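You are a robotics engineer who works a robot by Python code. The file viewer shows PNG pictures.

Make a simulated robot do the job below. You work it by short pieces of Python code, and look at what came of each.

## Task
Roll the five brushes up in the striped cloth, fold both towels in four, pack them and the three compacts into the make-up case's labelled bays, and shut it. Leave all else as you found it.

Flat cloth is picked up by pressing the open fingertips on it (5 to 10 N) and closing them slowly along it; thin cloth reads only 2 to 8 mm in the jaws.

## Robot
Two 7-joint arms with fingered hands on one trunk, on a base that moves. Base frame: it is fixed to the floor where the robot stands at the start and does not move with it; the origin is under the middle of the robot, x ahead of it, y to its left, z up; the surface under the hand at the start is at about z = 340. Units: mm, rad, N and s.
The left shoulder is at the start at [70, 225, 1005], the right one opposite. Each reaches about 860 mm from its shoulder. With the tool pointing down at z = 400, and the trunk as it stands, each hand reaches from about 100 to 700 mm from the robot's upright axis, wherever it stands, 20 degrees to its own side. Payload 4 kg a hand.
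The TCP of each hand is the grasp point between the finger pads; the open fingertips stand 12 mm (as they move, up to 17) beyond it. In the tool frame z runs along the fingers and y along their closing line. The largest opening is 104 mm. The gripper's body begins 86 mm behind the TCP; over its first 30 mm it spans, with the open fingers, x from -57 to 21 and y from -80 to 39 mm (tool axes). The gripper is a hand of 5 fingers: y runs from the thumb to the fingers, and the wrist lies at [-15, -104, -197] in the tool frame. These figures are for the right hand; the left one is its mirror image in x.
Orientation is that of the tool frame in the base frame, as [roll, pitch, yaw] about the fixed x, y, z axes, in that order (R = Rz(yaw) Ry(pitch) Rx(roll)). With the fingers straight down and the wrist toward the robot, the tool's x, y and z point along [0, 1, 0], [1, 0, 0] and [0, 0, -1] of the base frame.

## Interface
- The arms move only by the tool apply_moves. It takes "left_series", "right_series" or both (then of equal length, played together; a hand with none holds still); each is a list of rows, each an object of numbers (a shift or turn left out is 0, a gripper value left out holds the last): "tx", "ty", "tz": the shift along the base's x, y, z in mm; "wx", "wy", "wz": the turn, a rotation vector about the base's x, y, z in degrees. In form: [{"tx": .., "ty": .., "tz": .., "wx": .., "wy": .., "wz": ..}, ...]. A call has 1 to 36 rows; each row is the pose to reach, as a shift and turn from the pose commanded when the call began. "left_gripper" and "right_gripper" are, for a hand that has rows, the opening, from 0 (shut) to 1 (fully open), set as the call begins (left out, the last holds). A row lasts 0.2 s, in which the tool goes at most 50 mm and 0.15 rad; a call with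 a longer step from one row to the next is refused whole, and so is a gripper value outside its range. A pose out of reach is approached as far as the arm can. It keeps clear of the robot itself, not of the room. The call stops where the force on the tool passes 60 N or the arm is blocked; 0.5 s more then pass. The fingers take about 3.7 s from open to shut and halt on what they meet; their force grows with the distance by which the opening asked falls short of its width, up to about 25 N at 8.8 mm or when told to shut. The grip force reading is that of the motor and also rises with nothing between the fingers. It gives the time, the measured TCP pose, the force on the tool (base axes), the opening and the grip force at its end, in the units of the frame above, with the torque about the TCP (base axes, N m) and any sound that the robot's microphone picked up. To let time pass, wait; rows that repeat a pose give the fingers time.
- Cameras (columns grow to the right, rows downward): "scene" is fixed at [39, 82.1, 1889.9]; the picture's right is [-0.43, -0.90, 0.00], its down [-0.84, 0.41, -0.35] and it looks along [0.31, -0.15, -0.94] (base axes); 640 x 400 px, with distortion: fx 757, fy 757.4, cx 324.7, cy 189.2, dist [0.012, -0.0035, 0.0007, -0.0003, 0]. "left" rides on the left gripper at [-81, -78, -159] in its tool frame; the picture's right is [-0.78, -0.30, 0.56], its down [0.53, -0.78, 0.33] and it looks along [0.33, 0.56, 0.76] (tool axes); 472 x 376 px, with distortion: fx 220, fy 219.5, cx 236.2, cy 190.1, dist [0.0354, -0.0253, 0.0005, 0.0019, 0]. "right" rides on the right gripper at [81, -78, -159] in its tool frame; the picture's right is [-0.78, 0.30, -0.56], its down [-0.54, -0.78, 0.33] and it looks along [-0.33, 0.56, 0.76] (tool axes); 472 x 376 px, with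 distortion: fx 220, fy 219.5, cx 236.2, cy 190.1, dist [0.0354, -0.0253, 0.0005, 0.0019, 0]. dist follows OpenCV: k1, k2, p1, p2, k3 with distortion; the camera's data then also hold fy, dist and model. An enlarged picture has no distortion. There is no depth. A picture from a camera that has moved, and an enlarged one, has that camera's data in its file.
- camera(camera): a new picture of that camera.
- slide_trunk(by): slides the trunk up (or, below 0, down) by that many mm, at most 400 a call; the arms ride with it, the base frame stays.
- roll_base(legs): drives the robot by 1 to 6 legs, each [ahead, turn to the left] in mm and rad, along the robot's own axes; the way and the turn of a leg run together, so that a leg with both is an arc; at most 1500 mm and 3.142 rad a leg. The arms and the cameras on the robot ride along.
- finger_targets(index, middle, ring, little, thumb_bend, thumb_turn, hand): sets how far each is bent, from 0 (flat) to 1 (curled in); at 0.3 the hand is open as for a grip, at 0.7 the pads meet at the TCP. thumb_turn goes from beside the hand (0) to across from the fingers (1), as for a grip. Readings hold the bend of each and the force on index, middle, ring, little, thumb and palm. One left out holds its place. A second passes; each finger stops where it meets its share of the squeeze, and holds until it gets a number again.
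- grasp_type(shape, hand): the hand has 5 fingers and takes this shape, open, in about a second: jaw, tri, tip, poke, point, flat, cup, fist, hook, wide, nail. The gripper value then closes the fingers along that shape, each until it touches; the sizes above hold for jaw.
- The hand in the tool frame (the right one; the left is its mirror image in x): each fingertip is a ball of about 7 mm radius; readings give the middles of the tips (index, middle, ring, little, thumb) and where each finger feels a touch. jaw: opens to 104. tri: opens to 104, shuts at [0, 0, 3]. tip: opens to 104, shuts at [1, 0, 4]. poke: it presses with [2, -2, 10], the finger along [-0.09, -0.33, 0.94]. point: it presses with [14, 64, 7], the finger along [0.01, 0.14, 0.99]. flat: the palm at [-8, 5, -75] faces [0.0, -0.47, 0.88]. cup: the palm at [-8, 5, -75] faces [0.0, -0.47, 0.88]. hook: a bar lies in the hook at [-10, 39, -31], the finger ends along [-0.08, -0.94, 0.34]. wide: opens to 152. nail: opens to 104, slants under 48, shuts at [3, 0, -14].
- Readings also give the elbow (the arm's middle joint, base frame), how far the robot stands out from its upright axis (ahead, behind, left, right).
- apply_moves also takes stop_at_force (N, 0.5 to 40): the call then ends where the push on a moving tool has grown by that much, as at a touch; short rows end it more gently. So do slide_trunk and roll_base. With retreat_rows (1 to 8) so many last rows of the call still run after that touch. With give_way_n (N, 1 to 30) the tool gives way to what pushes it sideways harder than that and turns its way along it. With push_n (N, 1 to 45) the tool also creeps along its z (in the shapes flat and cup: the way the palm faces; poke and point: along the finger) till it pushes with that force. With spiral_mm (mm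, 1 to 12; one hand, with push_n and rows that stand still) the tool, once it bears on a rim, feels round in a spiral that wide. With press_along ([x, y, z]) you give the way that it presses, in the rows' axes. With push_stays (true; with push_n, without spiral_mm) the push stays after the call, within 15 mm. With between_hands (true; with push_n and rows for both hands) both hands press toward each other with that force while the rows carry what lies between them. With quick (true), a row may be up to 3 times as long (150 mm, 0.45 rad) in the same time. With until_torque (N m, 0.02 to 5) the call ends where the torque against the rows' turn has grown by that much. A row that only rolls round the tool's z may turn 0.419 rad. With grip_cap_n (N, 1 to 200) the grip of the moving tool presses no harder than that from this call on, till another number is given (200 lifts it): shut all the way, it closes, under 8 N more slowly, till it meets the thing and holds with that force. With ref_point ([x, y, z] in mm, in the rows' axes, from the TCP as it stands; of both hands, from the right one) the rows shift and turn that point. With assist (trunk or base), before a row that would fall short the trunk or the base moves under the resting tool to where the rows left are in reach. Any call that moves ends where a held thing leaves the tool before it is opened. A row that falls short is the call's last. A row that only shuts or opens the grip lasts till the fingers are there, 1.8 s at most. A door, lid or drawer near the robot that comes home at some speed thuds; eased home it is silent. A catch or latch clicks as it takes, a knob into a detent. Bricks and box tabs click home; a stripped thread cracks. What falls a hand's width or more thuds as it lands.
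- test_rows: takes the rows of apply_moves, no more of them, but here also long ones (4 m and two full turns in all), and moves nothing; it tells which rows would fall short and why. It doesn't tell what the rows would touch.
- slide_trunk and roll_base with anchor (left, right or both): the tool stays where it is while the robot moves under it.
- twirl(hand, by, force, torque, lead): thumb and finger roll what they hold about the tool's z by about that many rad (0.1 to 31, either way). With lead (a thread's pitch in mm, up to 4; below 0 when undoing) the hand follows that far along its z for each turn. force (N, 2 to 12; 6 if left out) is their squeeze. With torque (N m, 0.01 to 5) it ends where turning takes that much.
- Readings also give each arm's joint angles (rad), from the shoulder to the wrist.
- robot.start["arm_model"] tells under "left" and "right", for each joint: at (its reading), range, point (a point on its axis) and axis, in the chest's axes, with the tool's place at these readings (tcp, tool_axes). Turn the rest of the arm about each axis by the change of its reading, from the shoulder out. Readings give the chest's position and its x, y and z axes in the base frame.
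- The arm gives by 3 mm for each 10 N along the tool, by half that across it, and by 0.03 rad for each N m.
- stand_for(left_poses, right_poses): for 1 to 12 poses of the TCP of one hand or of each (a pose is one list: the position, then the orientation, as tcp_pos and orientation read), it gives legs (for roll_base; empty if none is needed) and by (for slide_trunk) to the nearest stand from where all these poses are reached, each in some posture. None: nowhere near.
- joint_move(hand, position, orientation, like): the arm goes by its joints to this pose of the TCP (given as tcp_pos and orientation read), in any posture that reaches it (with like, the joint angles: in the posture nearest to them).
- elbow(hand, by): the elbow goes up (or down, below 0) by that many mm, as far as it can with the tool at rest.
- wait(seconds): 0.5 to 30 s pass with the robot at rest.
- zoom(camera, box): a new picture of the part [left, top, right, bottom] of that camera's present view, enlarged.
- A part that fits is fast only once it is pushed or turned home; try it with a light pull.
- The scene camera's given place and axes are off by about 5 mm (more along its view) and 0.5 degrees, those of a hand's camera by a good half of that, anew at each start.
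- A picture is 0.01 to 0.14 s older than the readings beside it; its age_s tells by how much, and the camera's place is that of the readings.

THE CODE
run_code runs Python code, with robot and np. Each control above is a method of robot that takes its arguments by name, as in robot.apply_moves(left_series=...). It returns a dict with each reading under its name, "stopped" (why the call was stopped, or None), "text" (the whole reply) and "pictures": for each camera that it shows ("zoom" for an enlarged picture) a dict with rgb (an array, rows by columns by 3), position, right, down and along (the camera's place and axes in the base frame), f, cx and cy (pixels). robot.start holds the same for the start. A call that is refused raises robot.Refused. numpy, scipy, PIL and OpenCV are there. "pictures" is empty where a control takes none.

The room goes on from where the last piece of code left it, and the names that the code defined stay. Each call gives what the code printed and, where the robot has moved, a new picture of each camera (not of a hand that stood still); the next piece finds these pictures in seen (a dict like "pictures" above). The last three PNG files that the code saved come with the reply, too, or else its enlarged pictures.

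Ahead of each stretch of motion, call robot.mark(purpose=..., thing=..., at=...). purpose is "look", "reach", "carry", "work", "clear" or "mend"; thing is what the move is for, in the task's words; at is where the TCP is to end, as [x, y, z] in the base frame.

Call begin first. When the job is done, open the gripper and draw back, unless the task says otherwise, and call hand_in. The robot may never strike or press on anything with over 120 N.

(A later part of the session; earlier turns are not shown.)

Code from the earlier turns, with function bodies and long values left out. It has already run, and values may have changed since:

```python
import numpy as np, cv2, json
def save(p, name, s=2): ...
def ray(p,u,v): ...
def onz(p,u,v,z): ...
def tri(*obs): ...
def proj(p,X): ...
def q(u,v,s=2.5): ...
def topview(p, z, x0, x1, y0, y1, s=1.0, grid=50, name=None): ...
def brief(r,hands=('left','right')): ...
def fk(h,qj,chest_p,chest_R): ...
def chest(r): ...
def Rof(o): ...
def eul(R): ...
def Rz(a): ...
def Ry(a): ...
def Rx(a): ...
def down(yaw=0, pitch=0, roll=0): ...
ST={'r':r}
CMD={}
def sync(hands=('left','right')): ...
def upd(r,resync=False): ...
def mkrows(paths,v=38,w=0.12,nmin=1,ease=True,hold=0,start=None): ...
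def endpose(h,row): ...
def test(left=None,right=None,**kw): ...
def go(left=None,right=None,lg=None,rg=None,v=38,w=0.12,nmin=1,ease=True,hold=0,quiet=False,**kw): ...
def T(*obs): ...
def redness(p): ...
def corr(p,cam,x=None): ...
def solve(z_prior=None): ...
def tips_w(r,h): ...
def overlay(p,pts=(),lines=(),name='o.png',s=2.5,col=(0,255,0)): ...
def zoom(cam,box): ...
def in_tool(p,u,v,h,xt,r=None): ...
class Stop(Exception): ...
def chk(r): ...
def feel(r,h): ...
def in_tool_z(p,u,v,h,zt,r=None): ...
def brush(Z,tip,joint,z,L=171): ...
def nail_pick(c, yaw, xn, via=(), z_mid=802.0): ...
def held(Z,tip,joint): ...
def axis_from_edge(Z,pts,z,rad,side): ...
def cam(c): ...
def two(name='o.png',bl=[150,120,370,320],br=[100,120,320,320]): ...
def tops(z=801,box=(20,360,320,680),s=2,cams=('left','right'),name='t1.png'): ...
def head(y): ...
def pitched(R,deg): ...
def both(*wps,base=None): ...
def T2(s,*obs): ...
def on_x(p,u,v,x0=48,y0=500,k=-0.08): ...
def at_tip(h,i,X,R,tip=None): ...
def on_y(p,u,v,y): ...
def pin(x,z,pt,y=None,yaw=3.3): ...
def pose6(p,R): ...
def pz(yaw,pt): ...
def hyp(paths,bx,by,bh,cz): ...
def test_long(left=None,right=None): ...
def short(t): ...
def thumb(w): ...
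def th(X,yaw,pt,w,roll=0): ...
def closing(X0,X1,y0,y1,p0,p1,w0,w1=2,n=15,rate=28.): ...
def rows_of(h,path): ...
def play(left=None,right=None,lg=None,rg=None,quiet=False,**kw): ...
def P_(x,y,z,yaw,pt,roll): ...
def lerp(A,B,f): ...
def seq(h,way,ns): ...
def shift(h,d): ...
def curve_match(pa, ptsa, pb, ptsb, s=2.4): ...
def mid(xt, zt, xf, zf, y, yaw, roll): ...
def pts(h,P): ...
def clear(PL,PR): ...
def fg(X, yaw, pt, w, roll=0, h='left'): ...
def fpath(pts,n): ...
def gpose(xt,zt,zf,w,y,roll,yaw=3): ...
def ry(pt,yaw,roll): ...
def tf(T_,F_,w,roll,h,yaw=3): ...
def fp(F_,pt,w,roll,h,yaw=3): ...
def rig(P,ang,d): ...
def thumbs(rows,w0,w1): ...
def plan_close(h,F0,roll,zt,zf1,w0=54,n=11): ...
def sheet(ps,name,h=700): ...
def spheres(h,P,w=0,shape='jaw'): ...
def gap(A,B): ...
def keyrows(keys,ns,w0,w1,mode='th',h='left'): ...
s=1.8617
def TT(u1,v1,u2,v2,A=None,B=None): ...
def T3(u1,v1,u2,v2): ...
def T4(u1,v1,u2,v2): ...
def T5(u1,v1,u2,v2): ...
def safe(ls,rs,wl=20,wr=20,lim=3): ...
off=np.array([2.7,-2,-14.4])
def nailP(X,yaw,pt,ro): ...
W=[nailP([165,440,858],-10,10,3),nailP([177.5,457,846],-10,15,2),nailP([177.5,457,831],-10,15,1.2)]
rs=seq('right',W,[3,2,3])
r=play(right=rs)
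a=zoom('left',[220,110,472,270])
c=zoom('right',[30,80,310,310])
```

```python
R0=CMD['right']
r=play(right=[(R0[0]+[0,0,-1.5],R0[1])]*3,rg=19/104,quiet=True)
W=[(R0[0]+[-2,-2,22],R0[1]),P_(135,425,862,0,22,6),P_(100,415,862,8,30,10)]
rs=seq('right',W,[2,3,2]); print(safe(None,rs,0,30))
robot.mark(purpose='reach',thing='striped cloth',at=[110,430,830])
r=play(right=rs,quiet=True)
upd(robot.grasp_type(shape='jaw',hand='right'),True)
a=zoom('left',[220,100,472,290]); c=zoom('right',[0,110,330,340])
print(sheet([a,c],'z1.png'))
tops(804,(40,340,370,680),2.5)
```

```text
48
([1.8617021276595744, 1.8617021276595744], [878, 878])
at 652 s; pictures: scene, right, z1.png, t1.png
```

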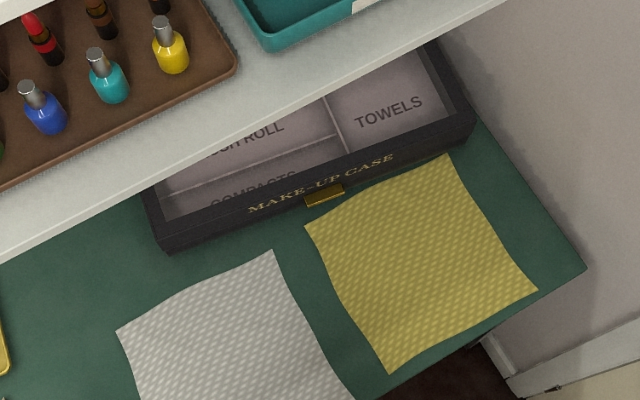

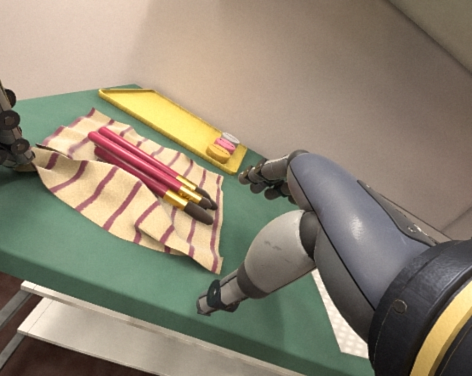

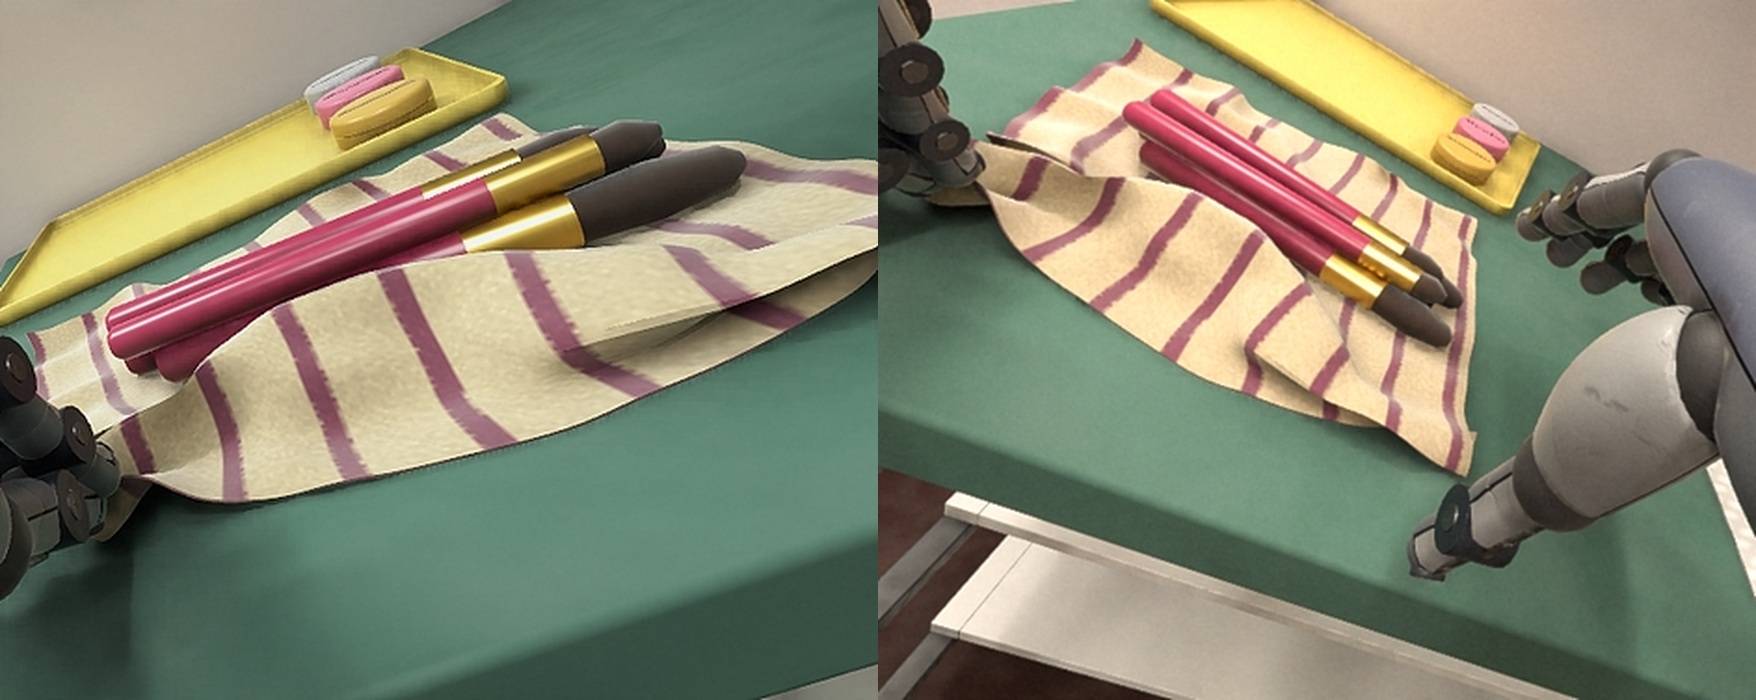

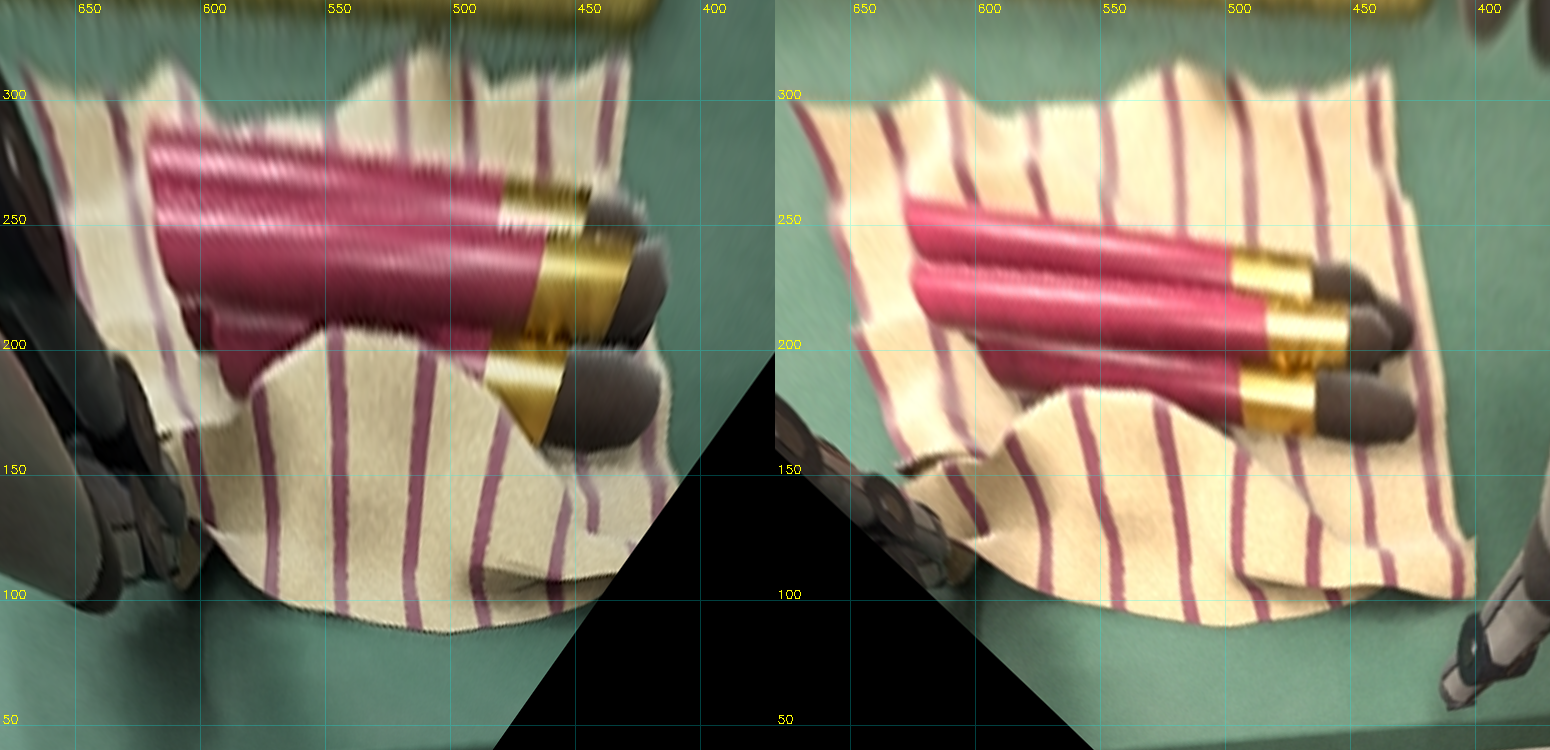

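```python
keys=[]; R0=CMD['right']; t0=R0[0]+R0[1]@np.array([0,-59.5,2]); print(t0)
rr,wr=keyrows([(t0,8,30,10),([78,440,826],0,27,6),([86,455,810],-3,24,4),([101,454,807.8],-3,22,3)],[6,4,3],104,32)
print(safe(None,rr,0,60),test_long(None,rr),[round(P[0][2]+(P[1]@np.array([0,w/2+7.3,4]))[2]) for P,w in zip(rr,wr)])
r=play(right=rr,rg=32/104)
a=zoom('left',[330,110,472,230]); c=zoom('right',[130,180,300,320])
print(sheet([a,c],'z1.png')); print(tips_w(r,'right'))
```

```text
[ 48.3 412.7 830.6]
6 every row is in reach [884, 880, 876, 872, 868, 864, 856, 849, 842, 835, 831, 828, 824]
t 657.5 stopped: None | base [-340.9, 217.2, 0.292] chest [-343.4, 216.9, 1229.3]
  right pos [121.1, 453.3, 821.0] ori [2.759, -0.053, 1.517] F [-4.2, -1.2, 5.6] w 32.6 gf 0.0 elbow [3.0, 137.0, 1006.0]
([1.8617021276595744, 1.8617021276595744], [878, 878])
[[143.8 458.6 825.6]
 [143.2 440.6 825.1]
 [142.8 425.4 829. ]
 [137.6 407.8 838.9]
 [ 99.9 455.1 809.2]]
at 657 s; pictures: scene, right, z1.png
```

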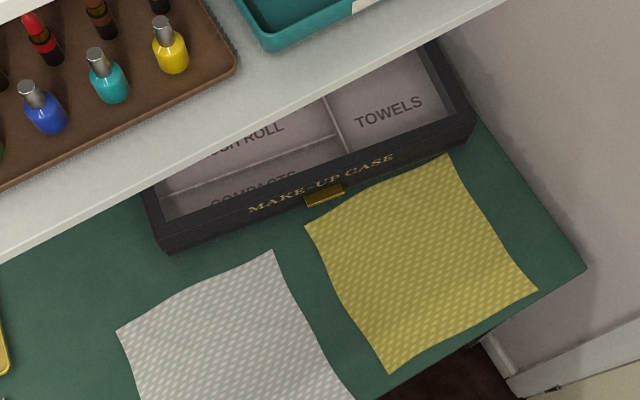

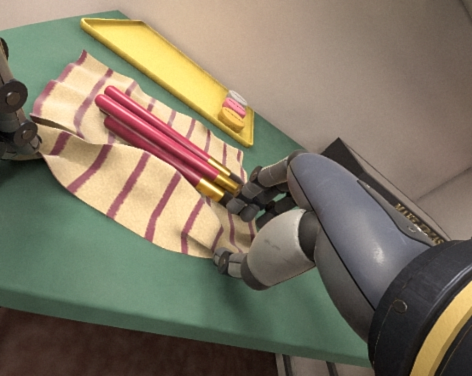

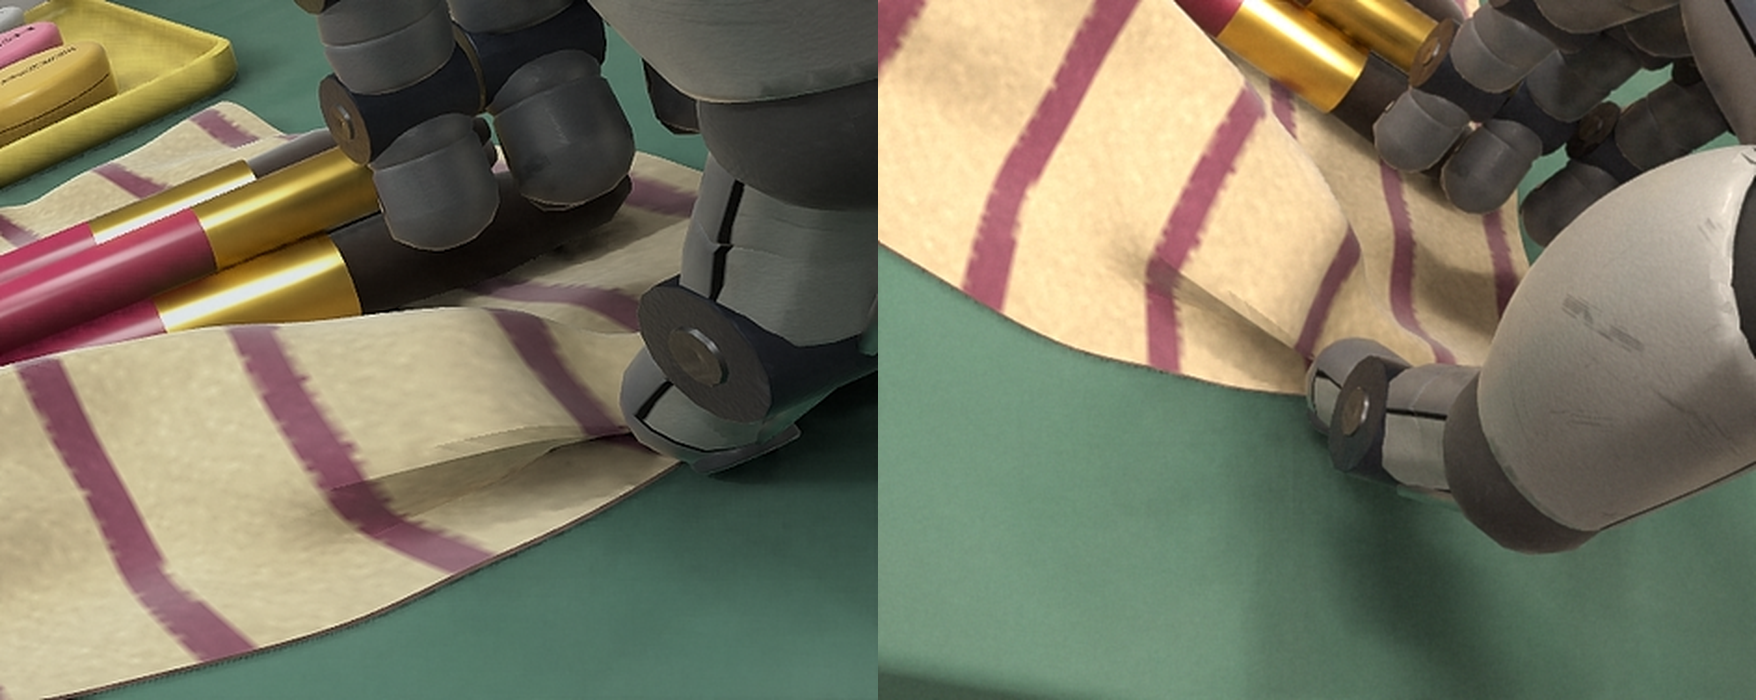

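```python
rr,wr=keyrows([([101,454,807.8],-3,22,3),([101,454,808],-3,5,1)],[3],32,18)
r=play(right=rr+[rr[-1]],rg=18/104); print(tips_w(r,'right'))
R0=CMD['right']
cl=[(R0[0]+np.array([min(8.0,2.8*(i+1)),-0.1*min(4,i+1),0]),R0[1]) for i in range(7)]
r=play(right=cl,rg=0,grip_cap_n=18,push_n=6.5)
a=zoom('left',[330,110,472,230]); c=zoom('right',[130,180,300,320])
print(sheet([a,c],'z1.png')); print(tips_w(r,'right'))
```

```text
t 658.8 stopped: None | base [-340.9, 217.2, 0.292] chest [-343.5, 217.1, 1228.9]
  right pos [116.9, 453.4, 812.6] ori [3.054, -0.016, 1.522] F [-0.6, -1.6, 0.8] w 15.2 gf 2.4 elbow [18.0, 132.0, 1019.0]
[[130.1 458.  810.2]
 [129.1 441.8 809.1]
 [124.8 425.2 813.1]
 [125.4 410.7 825.1]
 [108.6 454.1 811.3]]
t 660.5 stopped: None | base [-340.9, 217.2, 0.292] chest [-343.9, 216.8, 1228.9]
  right pos [124.8, 453.9, 810.9] ori [3.054, -0.017, 1.523] F [-4.1, -1.6, 6.9] w 6.6 gf 18.7 elbow [19.0, 132.0, 1020.0]
([1.8617021276595744, 1.8617021276595744], [878, 878])
[[134.  460.1 808.9]
 [132.1 443.1 808.5]
 [128.7 427.1 810.9]
 [129.  410.6 823.4]
 [120.8 454.5 810.7]]
at 661 s; pictures: scene, right, z1.png
```

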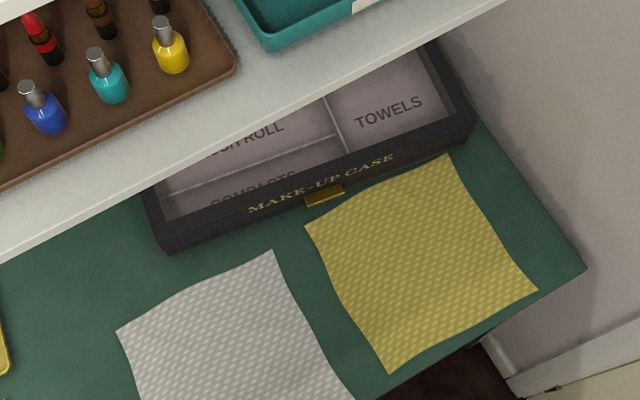

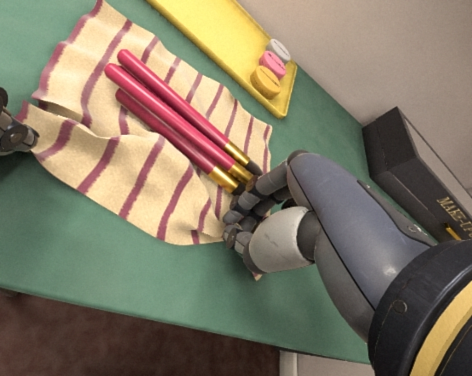

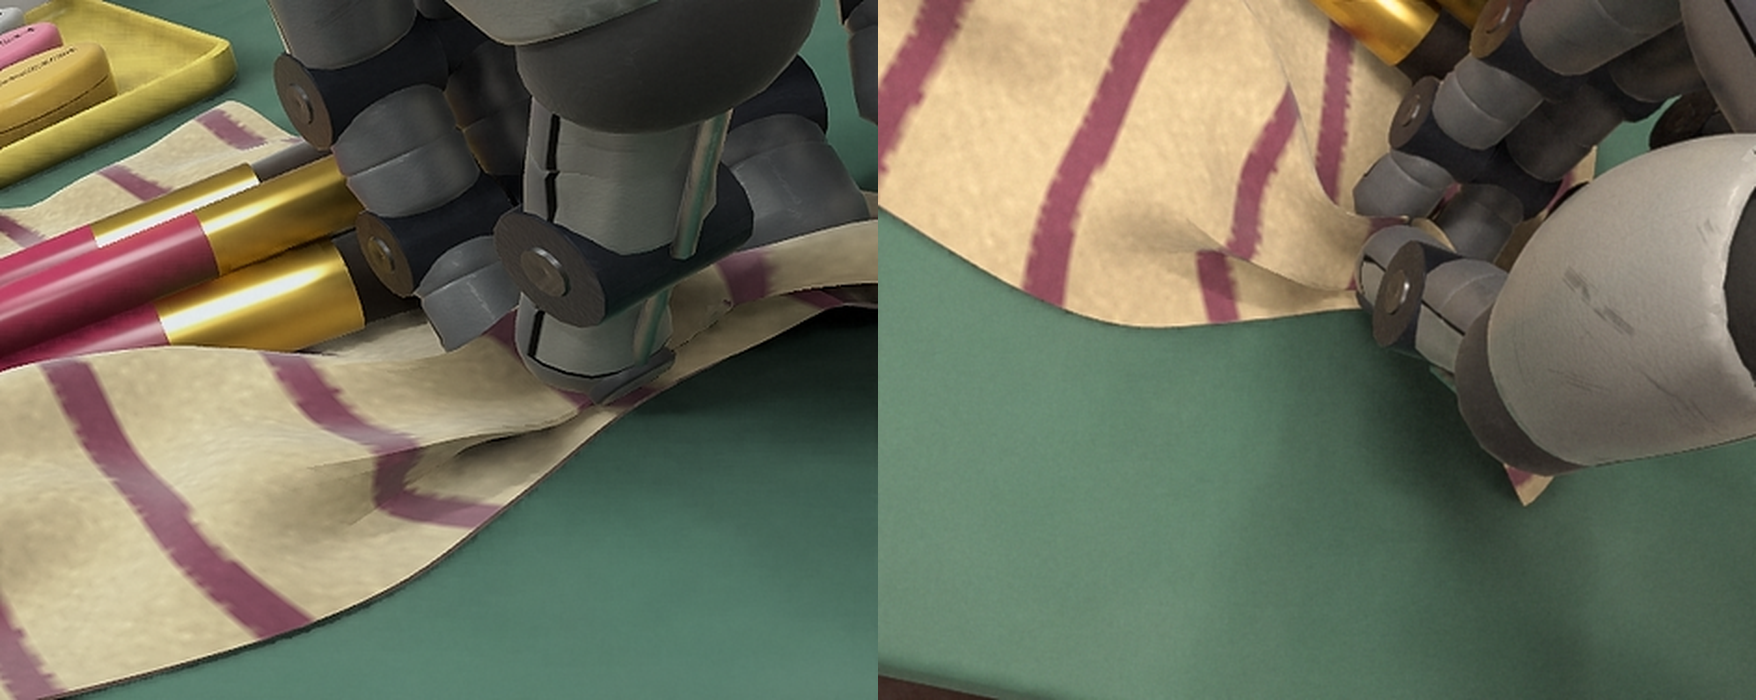

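```python
sync(['right']); R0=CMD['right']
op=[(R0[0]+np.array([-min(13,2.8*(i+1)),0,1.0]),R0[1]) for i in range(5)]
r=play(right=op,rg=33/104,quiet=True); print(r['right_contact_force'],r['right_width'])
L0=CMD['left']
t0=CMD['right'][0]+CMD['right'][1]@np.array([0,-24,2.5])
rr,wr=keyrows([(t0,-3,5,1),(t0+[-4,3,16],0,14,4),([72,485,822],6,28,12),([74,492,812],8,30,14)],[2,3,2],33,46)
ls=seq('left',[(L0[0]+[0,2,6],L0[1]),P_(108,618,862,-4,42,-12)],[2,5])
print(safe(ls,rr,0,40),test_long(ls,rr))
robot.mark(purpose='reach',thing='striped cloth',at=[100,492,830])
r=play(left=ls,right=rr,rg=46/104)
a=zoom('left',[220,130,472,330]); c=zoom('right',[30,130,300,340])
print(sheet([a,c],'z1.png')); print(tips_w(r,'right')[4])
```

```text
[6.8, -0.9, 10.1] 34.5
Traceback (most recent call last):
  File "code309", line 8, in <module>
    print(safe(ls,rr,0,40),test_long(ls,rr))
          ~~~~^^^^^^^^^^^^
  File "code286", line 5, in safe
    assert min(g)>=lim, g
           ^^^^^^^^^^^
AssertionError: [43, 35, 18, 2, -9, -11, -8]
at 664 s; pictures: scene, right
```

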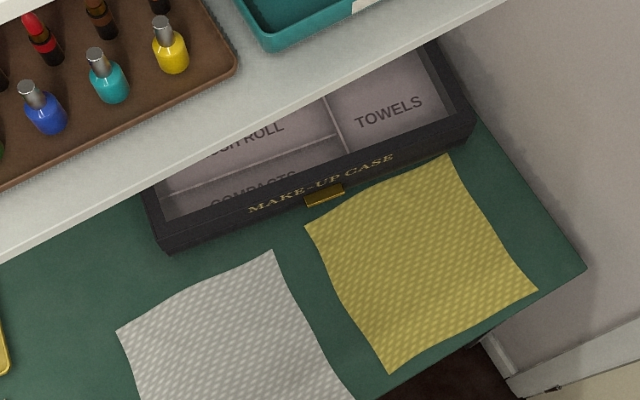

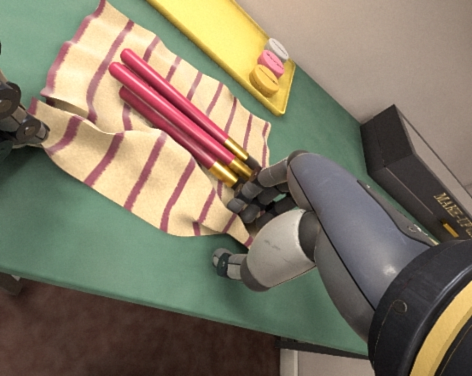

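```python
L0=CMD['left']
t0=CMD['right'][0]+CMD['right'][1]@np.array([0,-24.5,2.5])
rr,wr=keyrows([(t0,-3,5,1),(t0+[-4,3,18],3,13,4),([74,485,826],14,28,12),([76,490,818],16,30,14)],[2,3,2],34,46)
ls=seq('left',[P_(103,611,832,-8,39,-11),P_(108,618,862,-18,36,-14)],[2,5])
print(safe(ls,rr,0,40),test_long(ls,rr))
robot.mark(purpose='reach',thing='striped cloth',at=[100,492,830])
r=play(left=ls,right=rr,rg=46/104); sync(['right'])
a=zoom('left',[220,130,472,330]); c=zoom('right',[30,130,300,340])
print(sheet([a,c],'z1.png')); print(tips_w(r,'right')[4])
```

```text
33 every row is in reach
t 668.2 stopped: None | base [-340.9, 217.2, 0.292] chest [-343.0, 217.2, 1228.8]
  left pos [107.6, 618.4, 861.8] ori [2.512, 0.248, 1.258] F [0.7, -3.3, -1.2] w 0.0 gf 2.6 elbow [-358.0, 742.0, 1070.0]
  right pos [102.8, 492.0, 832.8] ori [2.62, -0.247, 1.845] F [-0.6, -2.8, 2.0] w 46.0 gf 0.0 elbow [27.0, 113.0, 1020.0]
([1.8617021276595744, 1.8617021276595744], [878, 878])
[ 76.8 489.4 814.4]
at 668 s; pictures: scene, right, left, z1.png
```

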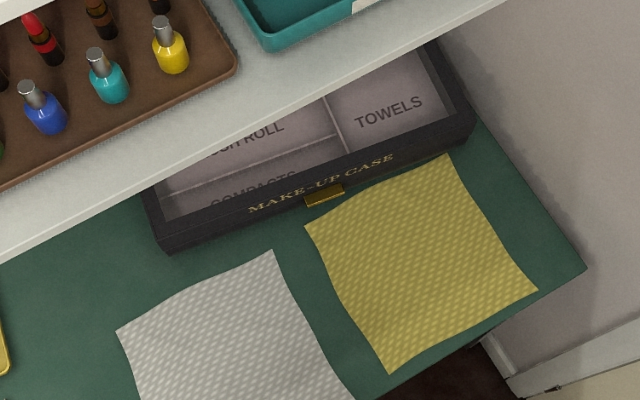

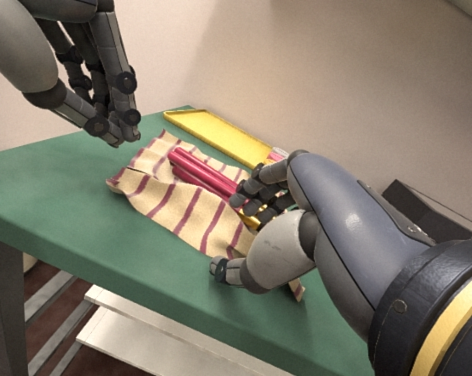

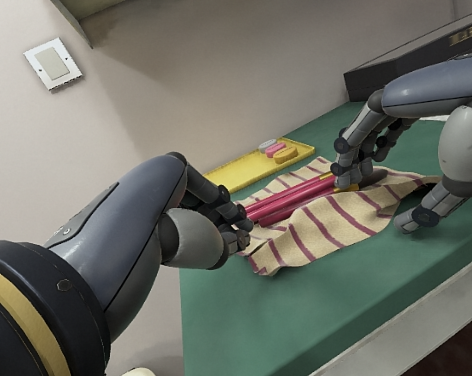

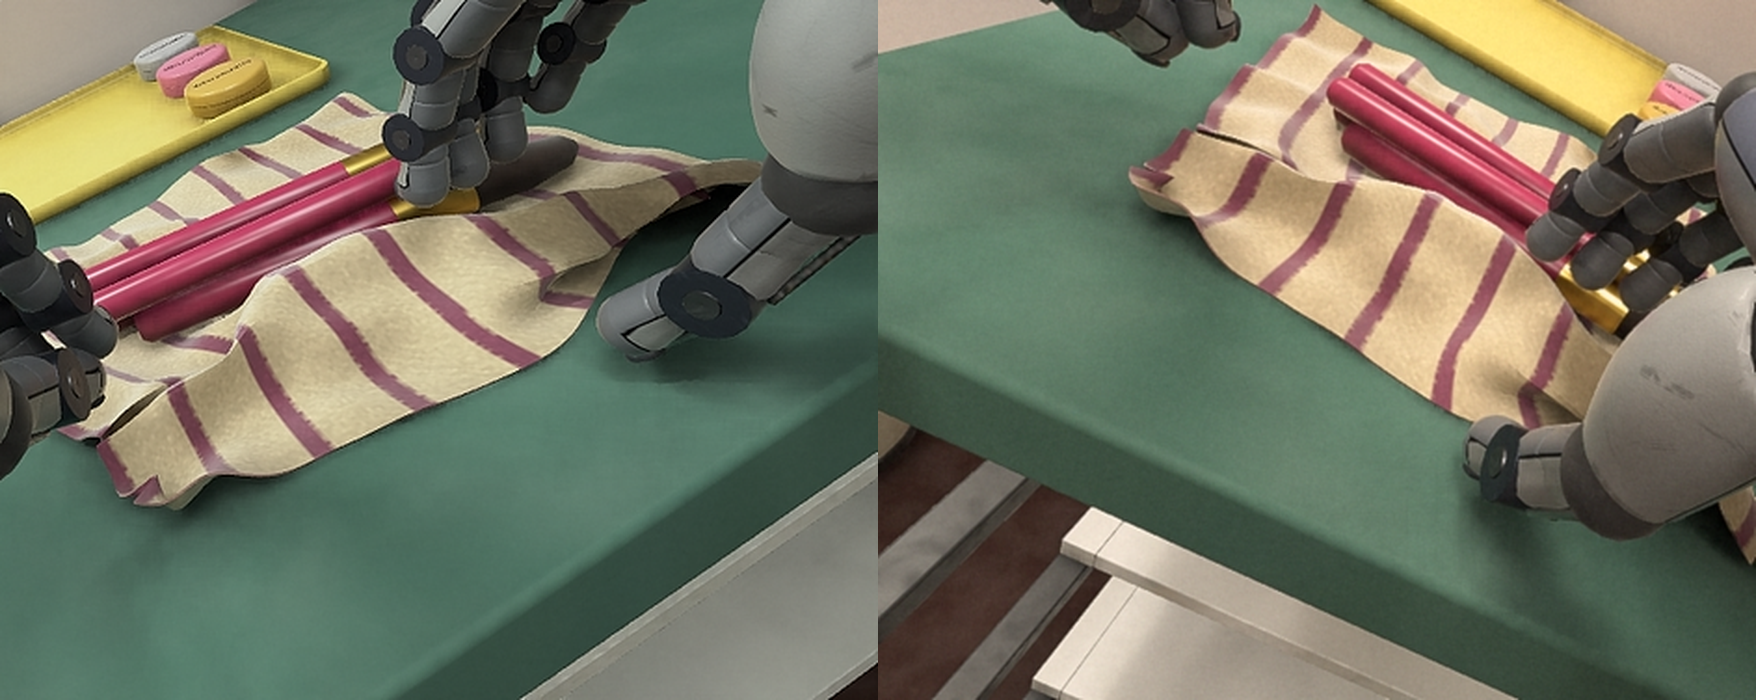

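```python
a=zoom('left',[225,145,345,225]); c=zoom('right',[140,120,260,200])
a2=zoom('left',[240,225,330,290]); c2=zoom('right',[95,155,185,230])
a3=zoom('left',[350,155,460,240]); c3=zoom('right',[200,220,320,310])
print(sheet([a,c],'z1.png'),sheet([a2,c2],'z2.png'),sheet([a3,c3],'z3.png'))
```

```text
([1.8617021276595744, 1.8617021276595744], [878, 878]) ([1.8617021276595744, 1.8617021276595744], [878, 878]) ([1.8617021276595744, 1.8617021276595744], [878, 878])
at 668 s; pictures: z1.png, z2.png, z3.png
```

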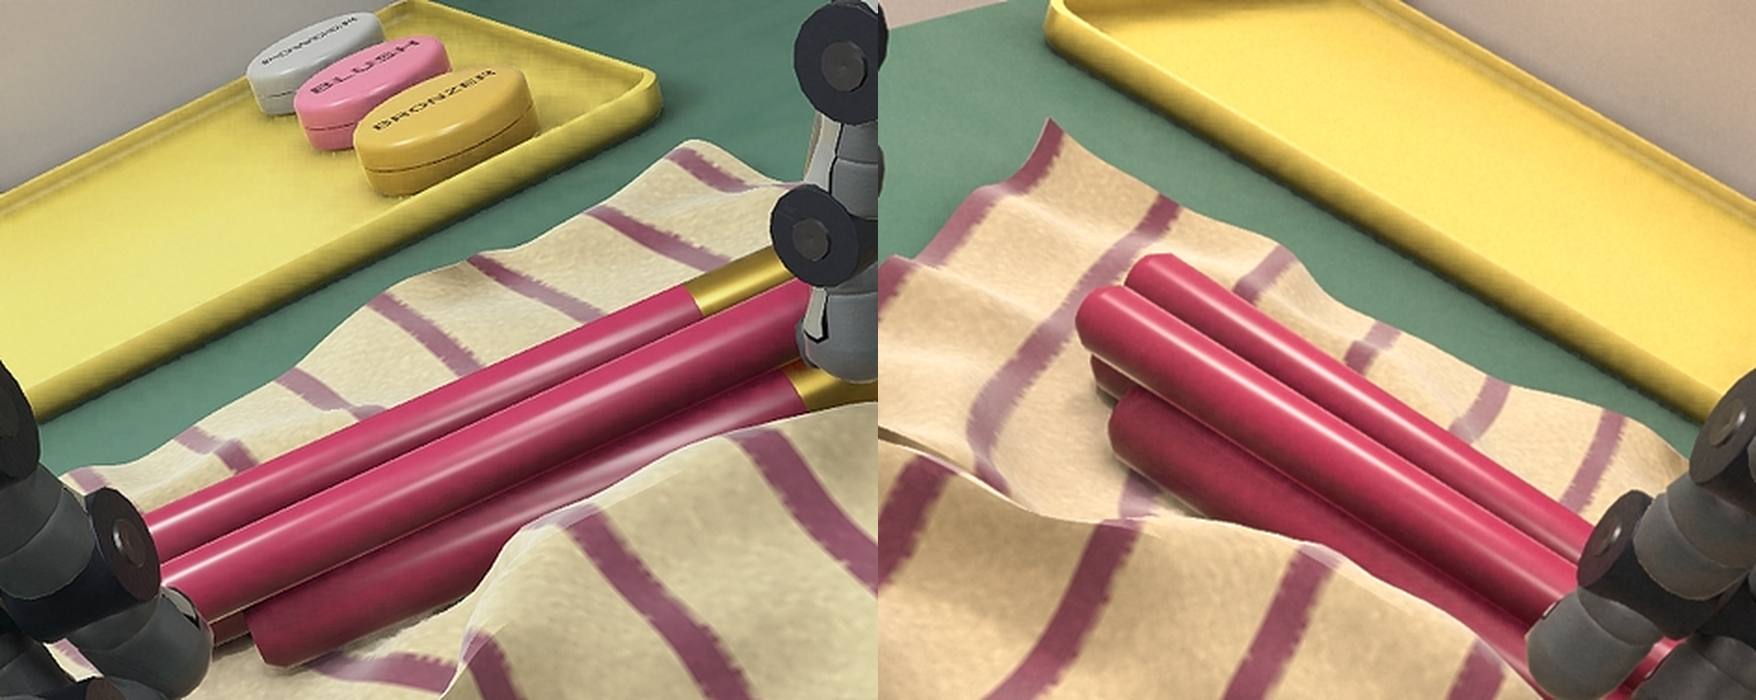

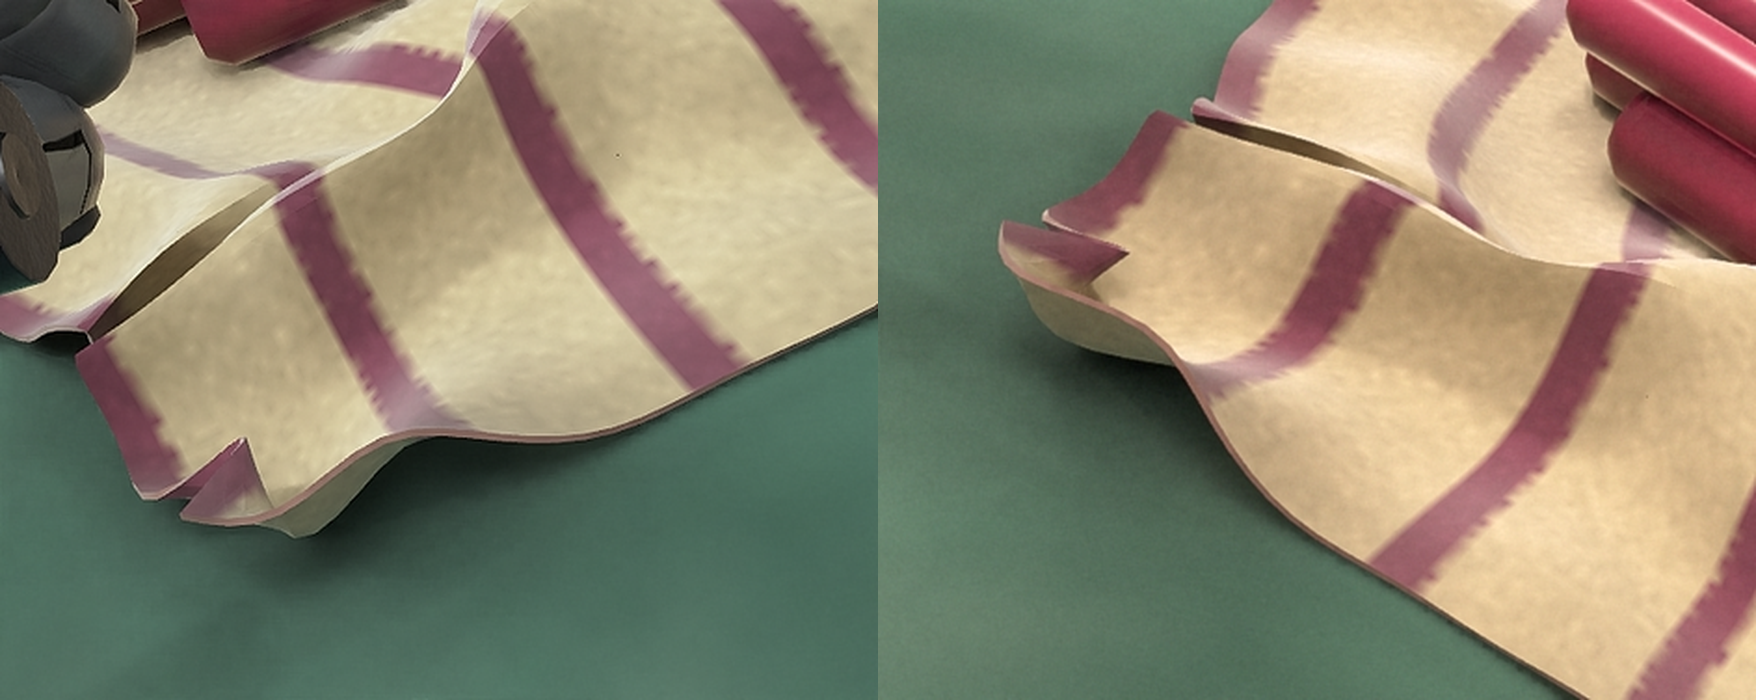

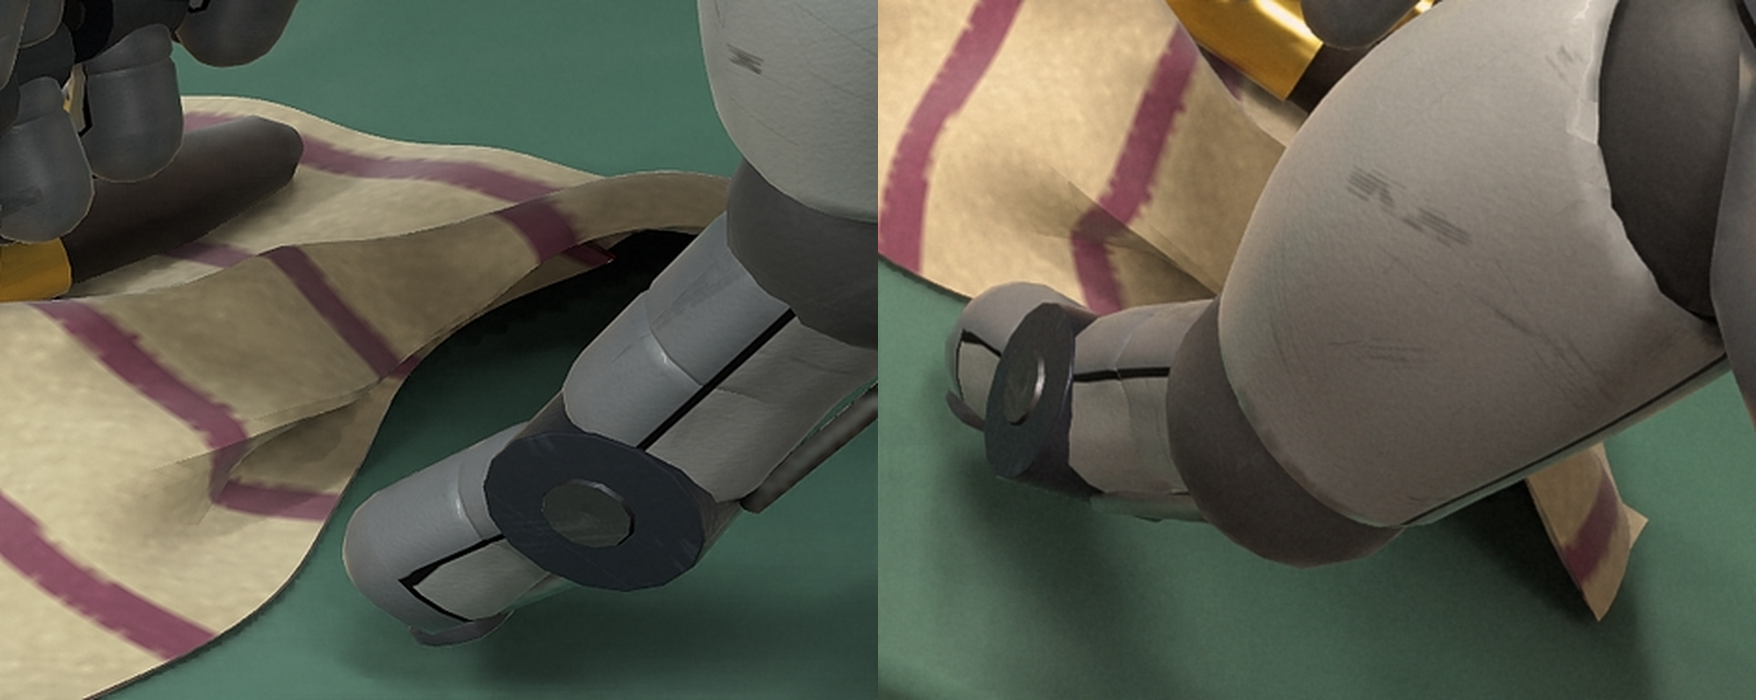

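```python
for nm,v in {'605':(80,472,1283,250),'577':(190,432,1388,322),'548':(290,372,1497,380),'520':(385,293,1617,412)}.items(): print(nm,T3(*v))
for nm,v in {'L stripe1':(430,432,1195,385),'L tip':(182,517,1002,225),'L curl':(243,440,1128,252),'L stripe2':(718,378,1395,582),'L bottom':(305,535,1075,345),'ridge':(77,352,1160,112)}.items(): print(nm,T2(s,(a2,v[0],v[1]),(c2,v[2]-878,v[3])))
print('R fold end',onz(c3,*q(1598-878,620,s),806).round(1),'R corner',onz(c3,*q(1648-878,520,s),802).round(1))
for u,v in ((400,368),(565,250),(612,260),(330,505)): print([onz(a3,*q(u,v,s),z).round(0) for z in (803,808,813)])
```

```text
605 (array([289.3, 604. , 808.6]), [0.1, 0.1])
577 (array([292.8, 576. , 803.6]), [0.5, 0.5])
548 (array([295.7, 547.6, 803.5]), [0.2, 0.2])
520 (array([293.6, 519.2, 811.5]), [0.1, 0.1])
L stripe1 (array([105.4, 593.4, 805.8]), [0.2, 0.2])
L tip (array([108.3, 619.1, 809. ]), [0.2, 0.2])
L curl (array([115.9, 610.2, 807.3]), [0.4, 0.4])
L stripe2 (array([100.9, 565.8, 799.5]), [0.2, 0.2])
L bottom (array([108.7, 609. , 799.3]), [0.3, 0.3])
ridge (array([135. , 622.1, 811.5]), [0.1, 0.1])
R fold end [ 92.6 412.3 806. ] R corner [117.3 401.6 802. ]
[array([115., 455., 803.]), array([109., 460., 808.]), array([104., 465., 813.])]
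[array([119., 425., 803.]), array([114., 431., 808.]), array([108., 437., 813.])]
[array([114., 424., 803.]), array([108., 430., 808.]), array([103., 436., 813.])]
[array([100., 480., 803.]), array([ 95., 484., 808.]), array([ 90., 488., 813.])]
at 668 s; pictures: none, as the robot has not moved
```

```python
bx,by,bh=-340.9+150*np.cos(.292),217.2+150*np.sin(.292),0.292
PLs=[P_(230,612,885,-40,5,0),P_(281,612,812,-78,0,0),P_(235,606,880,-78,0,15),P_(175,598,825,-80,0,35),P_(112,605,812,-80,0,0),P_(240,610,820,-80,0,-30)]
PRs=[P_(230,460,885,50,5,0),P_(290,461,812,82,0,0),P_(220,455,880,82,0,-15),P_(160,448,825,80,0,-35),P_(108,440,812,80,0,0),P_(220,440,820,80,0,30)]
print([round(gap(spheres('left',A,30),spheres('right',B,30))) for A,B in zip(PLs,PRs)])
print([(A[1][:,2].round(2),B[1][:,2].round(2)) for A,B in zip(PLs[3:4],PRs[3:4])])
print(test_long(hyp(PLs,bx,by,bh,1229),hyp(PRs,bx,by,bh,1229)))
```

```text
[72, 51, 50, 45, 65, 78]
[(array([ 0.6,  0.1, -0.8]), array([ 0.6, -0.1, -0.8]))]
every row is in reach
at 668 s; pictures: scene
```

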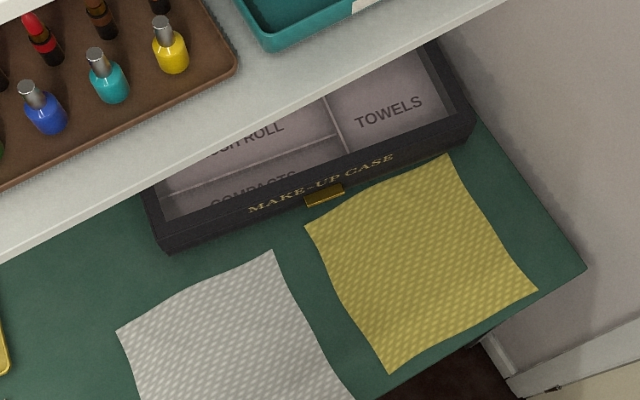

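```python
robot.mark(purpose='reach',thing='striped cloth',at=[285,535,845])
WL=[P_(106,612,872,-30,26,-10),P_(104,590,885,-55,10,-3)]; WR=[P_(102,478,862,26,24,11),P_(104,432,885,55,10,3)]
ls=seq('left',WL,[2,4]); rs=seq('right',WR,[2,4]); print(safe(ls,rs,30,36))
r=play(left=ls,right=rs,lg=32/104,rg=28/104,quiet=True)
upd(robot.roll_base(legs=[[150,0]]),True); brief(ST['r'])
WL=[P_(276,612,848,-80,0,0)]; WR=[P_(286,462,848,84,0,0)]
ls=seq('left',WL,[4]); rs=seq('right',WR,[4]); print(safe(ls,rs,32,28))
r=play(left=ls,right=rs)
tops(805,(90,340,390,690),2.8)
```

```text
78
Traceback (most recent call last):
  File "code314", line 4, in <module>
    r=play(left=ls,right=rs,lg=32/104,rg=28/104,quiet=True)
  File "code103", line 19, in play
    r=robot.apply_moves(**rows,**kw); upd(r)
Refused: row 1 steps farther than a row can; nothing moved
at 668 s; pictures: scene
```

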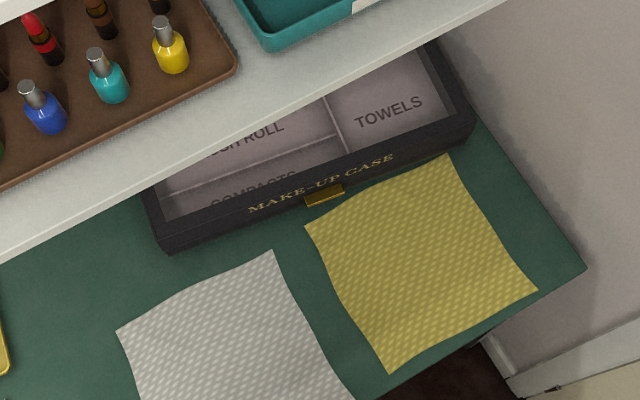

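```python
def poses_of(h,rows): return [endpose(h,r_) for r_ in rows[h+'_series']]
def mv(left=None,right=None,lg=None,rg=None,v=38,w=0.125,nmin=1,hold=0,lim=3,dry=False,quiet=False,**kw):
    paths={h:p for h,p in (('left',left),('right',right)) if p}
    rows=mkrows(paths,v=v,w=w,nmin=nmin,hold=hold); n=len(next(iter(rows.values())))
    PP={h:(poses_of(h,rows) if h in paths else [CMD[h]]*n) for h in ('left','right')}
    ww={}
    for h,g in (('left',lg),('right',rg)):
        w0=ST['r'][h+'_width']; w1=w0 if g is None else g*104
        ww[h]=[w0+np.clip(w1-w0,-5.6*(i+1),5.6*(i+1)) for i in range(n)]
    SS={h:[spheres(h,P,u) for P,u in zip(PP[h],ww[h])] for h in PP}
    g=[round(gap(A,B)) for A,B in zip(SS['left'],SS['right'])]
    zmin={h:round(min((S[:,2]-S[:,3]).min() for S in SS[h])) for h in paths}
    t=robot.test_rows(**rows)['text']; ok='every row is in reach' in t
    print('rows',n,'gap',min(g),'zmin',zmin,'reach',ok if ok else ' | '.join(l for l in t.split('\n') if 'fingertips' not in l))
    if dry: return g
    assert min(g)>=lim,g
    assert ok or kw.get('assist')
    return go(left=left,right=right,lg=lg,rg=rg,v=v,w=w,nmin=nmin,hold=hold,quiet=quiet,**kw)
robot.mark(purpose='reach',thing='striped cloth',at=[285,535,845])
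r=mv(WL,WR,lg=32/104,rg=28/104,quiet=True)
upd(robot.roll_base(legs=[[150,0]]),True); brief(ST['r'])
r=mv([P_(276,612,848,-80,0,0)],[P_(286,462,848,84,0,0)])
tops(805,(90,340,390,690),2.8)
```

```text
rows 9 gap 70 zmin {'left': 849, 'right': 818} reach True
t 672.5 stopped: None | base [-196.0, 265.1, 0.282] chest [-193.2, 261.8, 1228.1]
  left pos [254.7, 633.0, 884.6] ori [2.969, 0.055, 0.61] F [2.0, -3.7, 0.4] w 32.8 gf 0.1 elbow [-98.0, 805.0, 1154.0]
  right pos [254.2, 475.5, 884.4] ori [2.967, -0.055, 2.528] F [-1.5, -1.2, 2.4] w 26.4 gf 0.1 elbow [257.0, 59.0, 1153.0]
rows 6 gap 51 zmin {'left': 836, 'right': 836} reach True
t 674.3 stopped: None | base [-196.1, 265.0, 0.282] chest [-194.9, 261.1, 1229.0]
  left pos [274.2, 611.9, 848.5] ori [3.14, 0.002, 0.176] F [1.8, -3.1, -0.3] w 32.8 gf 0.0 elbow [-21.0, 766.0, 1141.0]
  right pos [284.2, 462.1, 848.7] ori [-3.142, 0.002, 3.035] F [-0.6, -1.3, 2.2] w 26.4 gf 0.1 elbow [261.0, 119.0, 1245.0]
at 674 s; pictures: scene, right, left, t1.png
```

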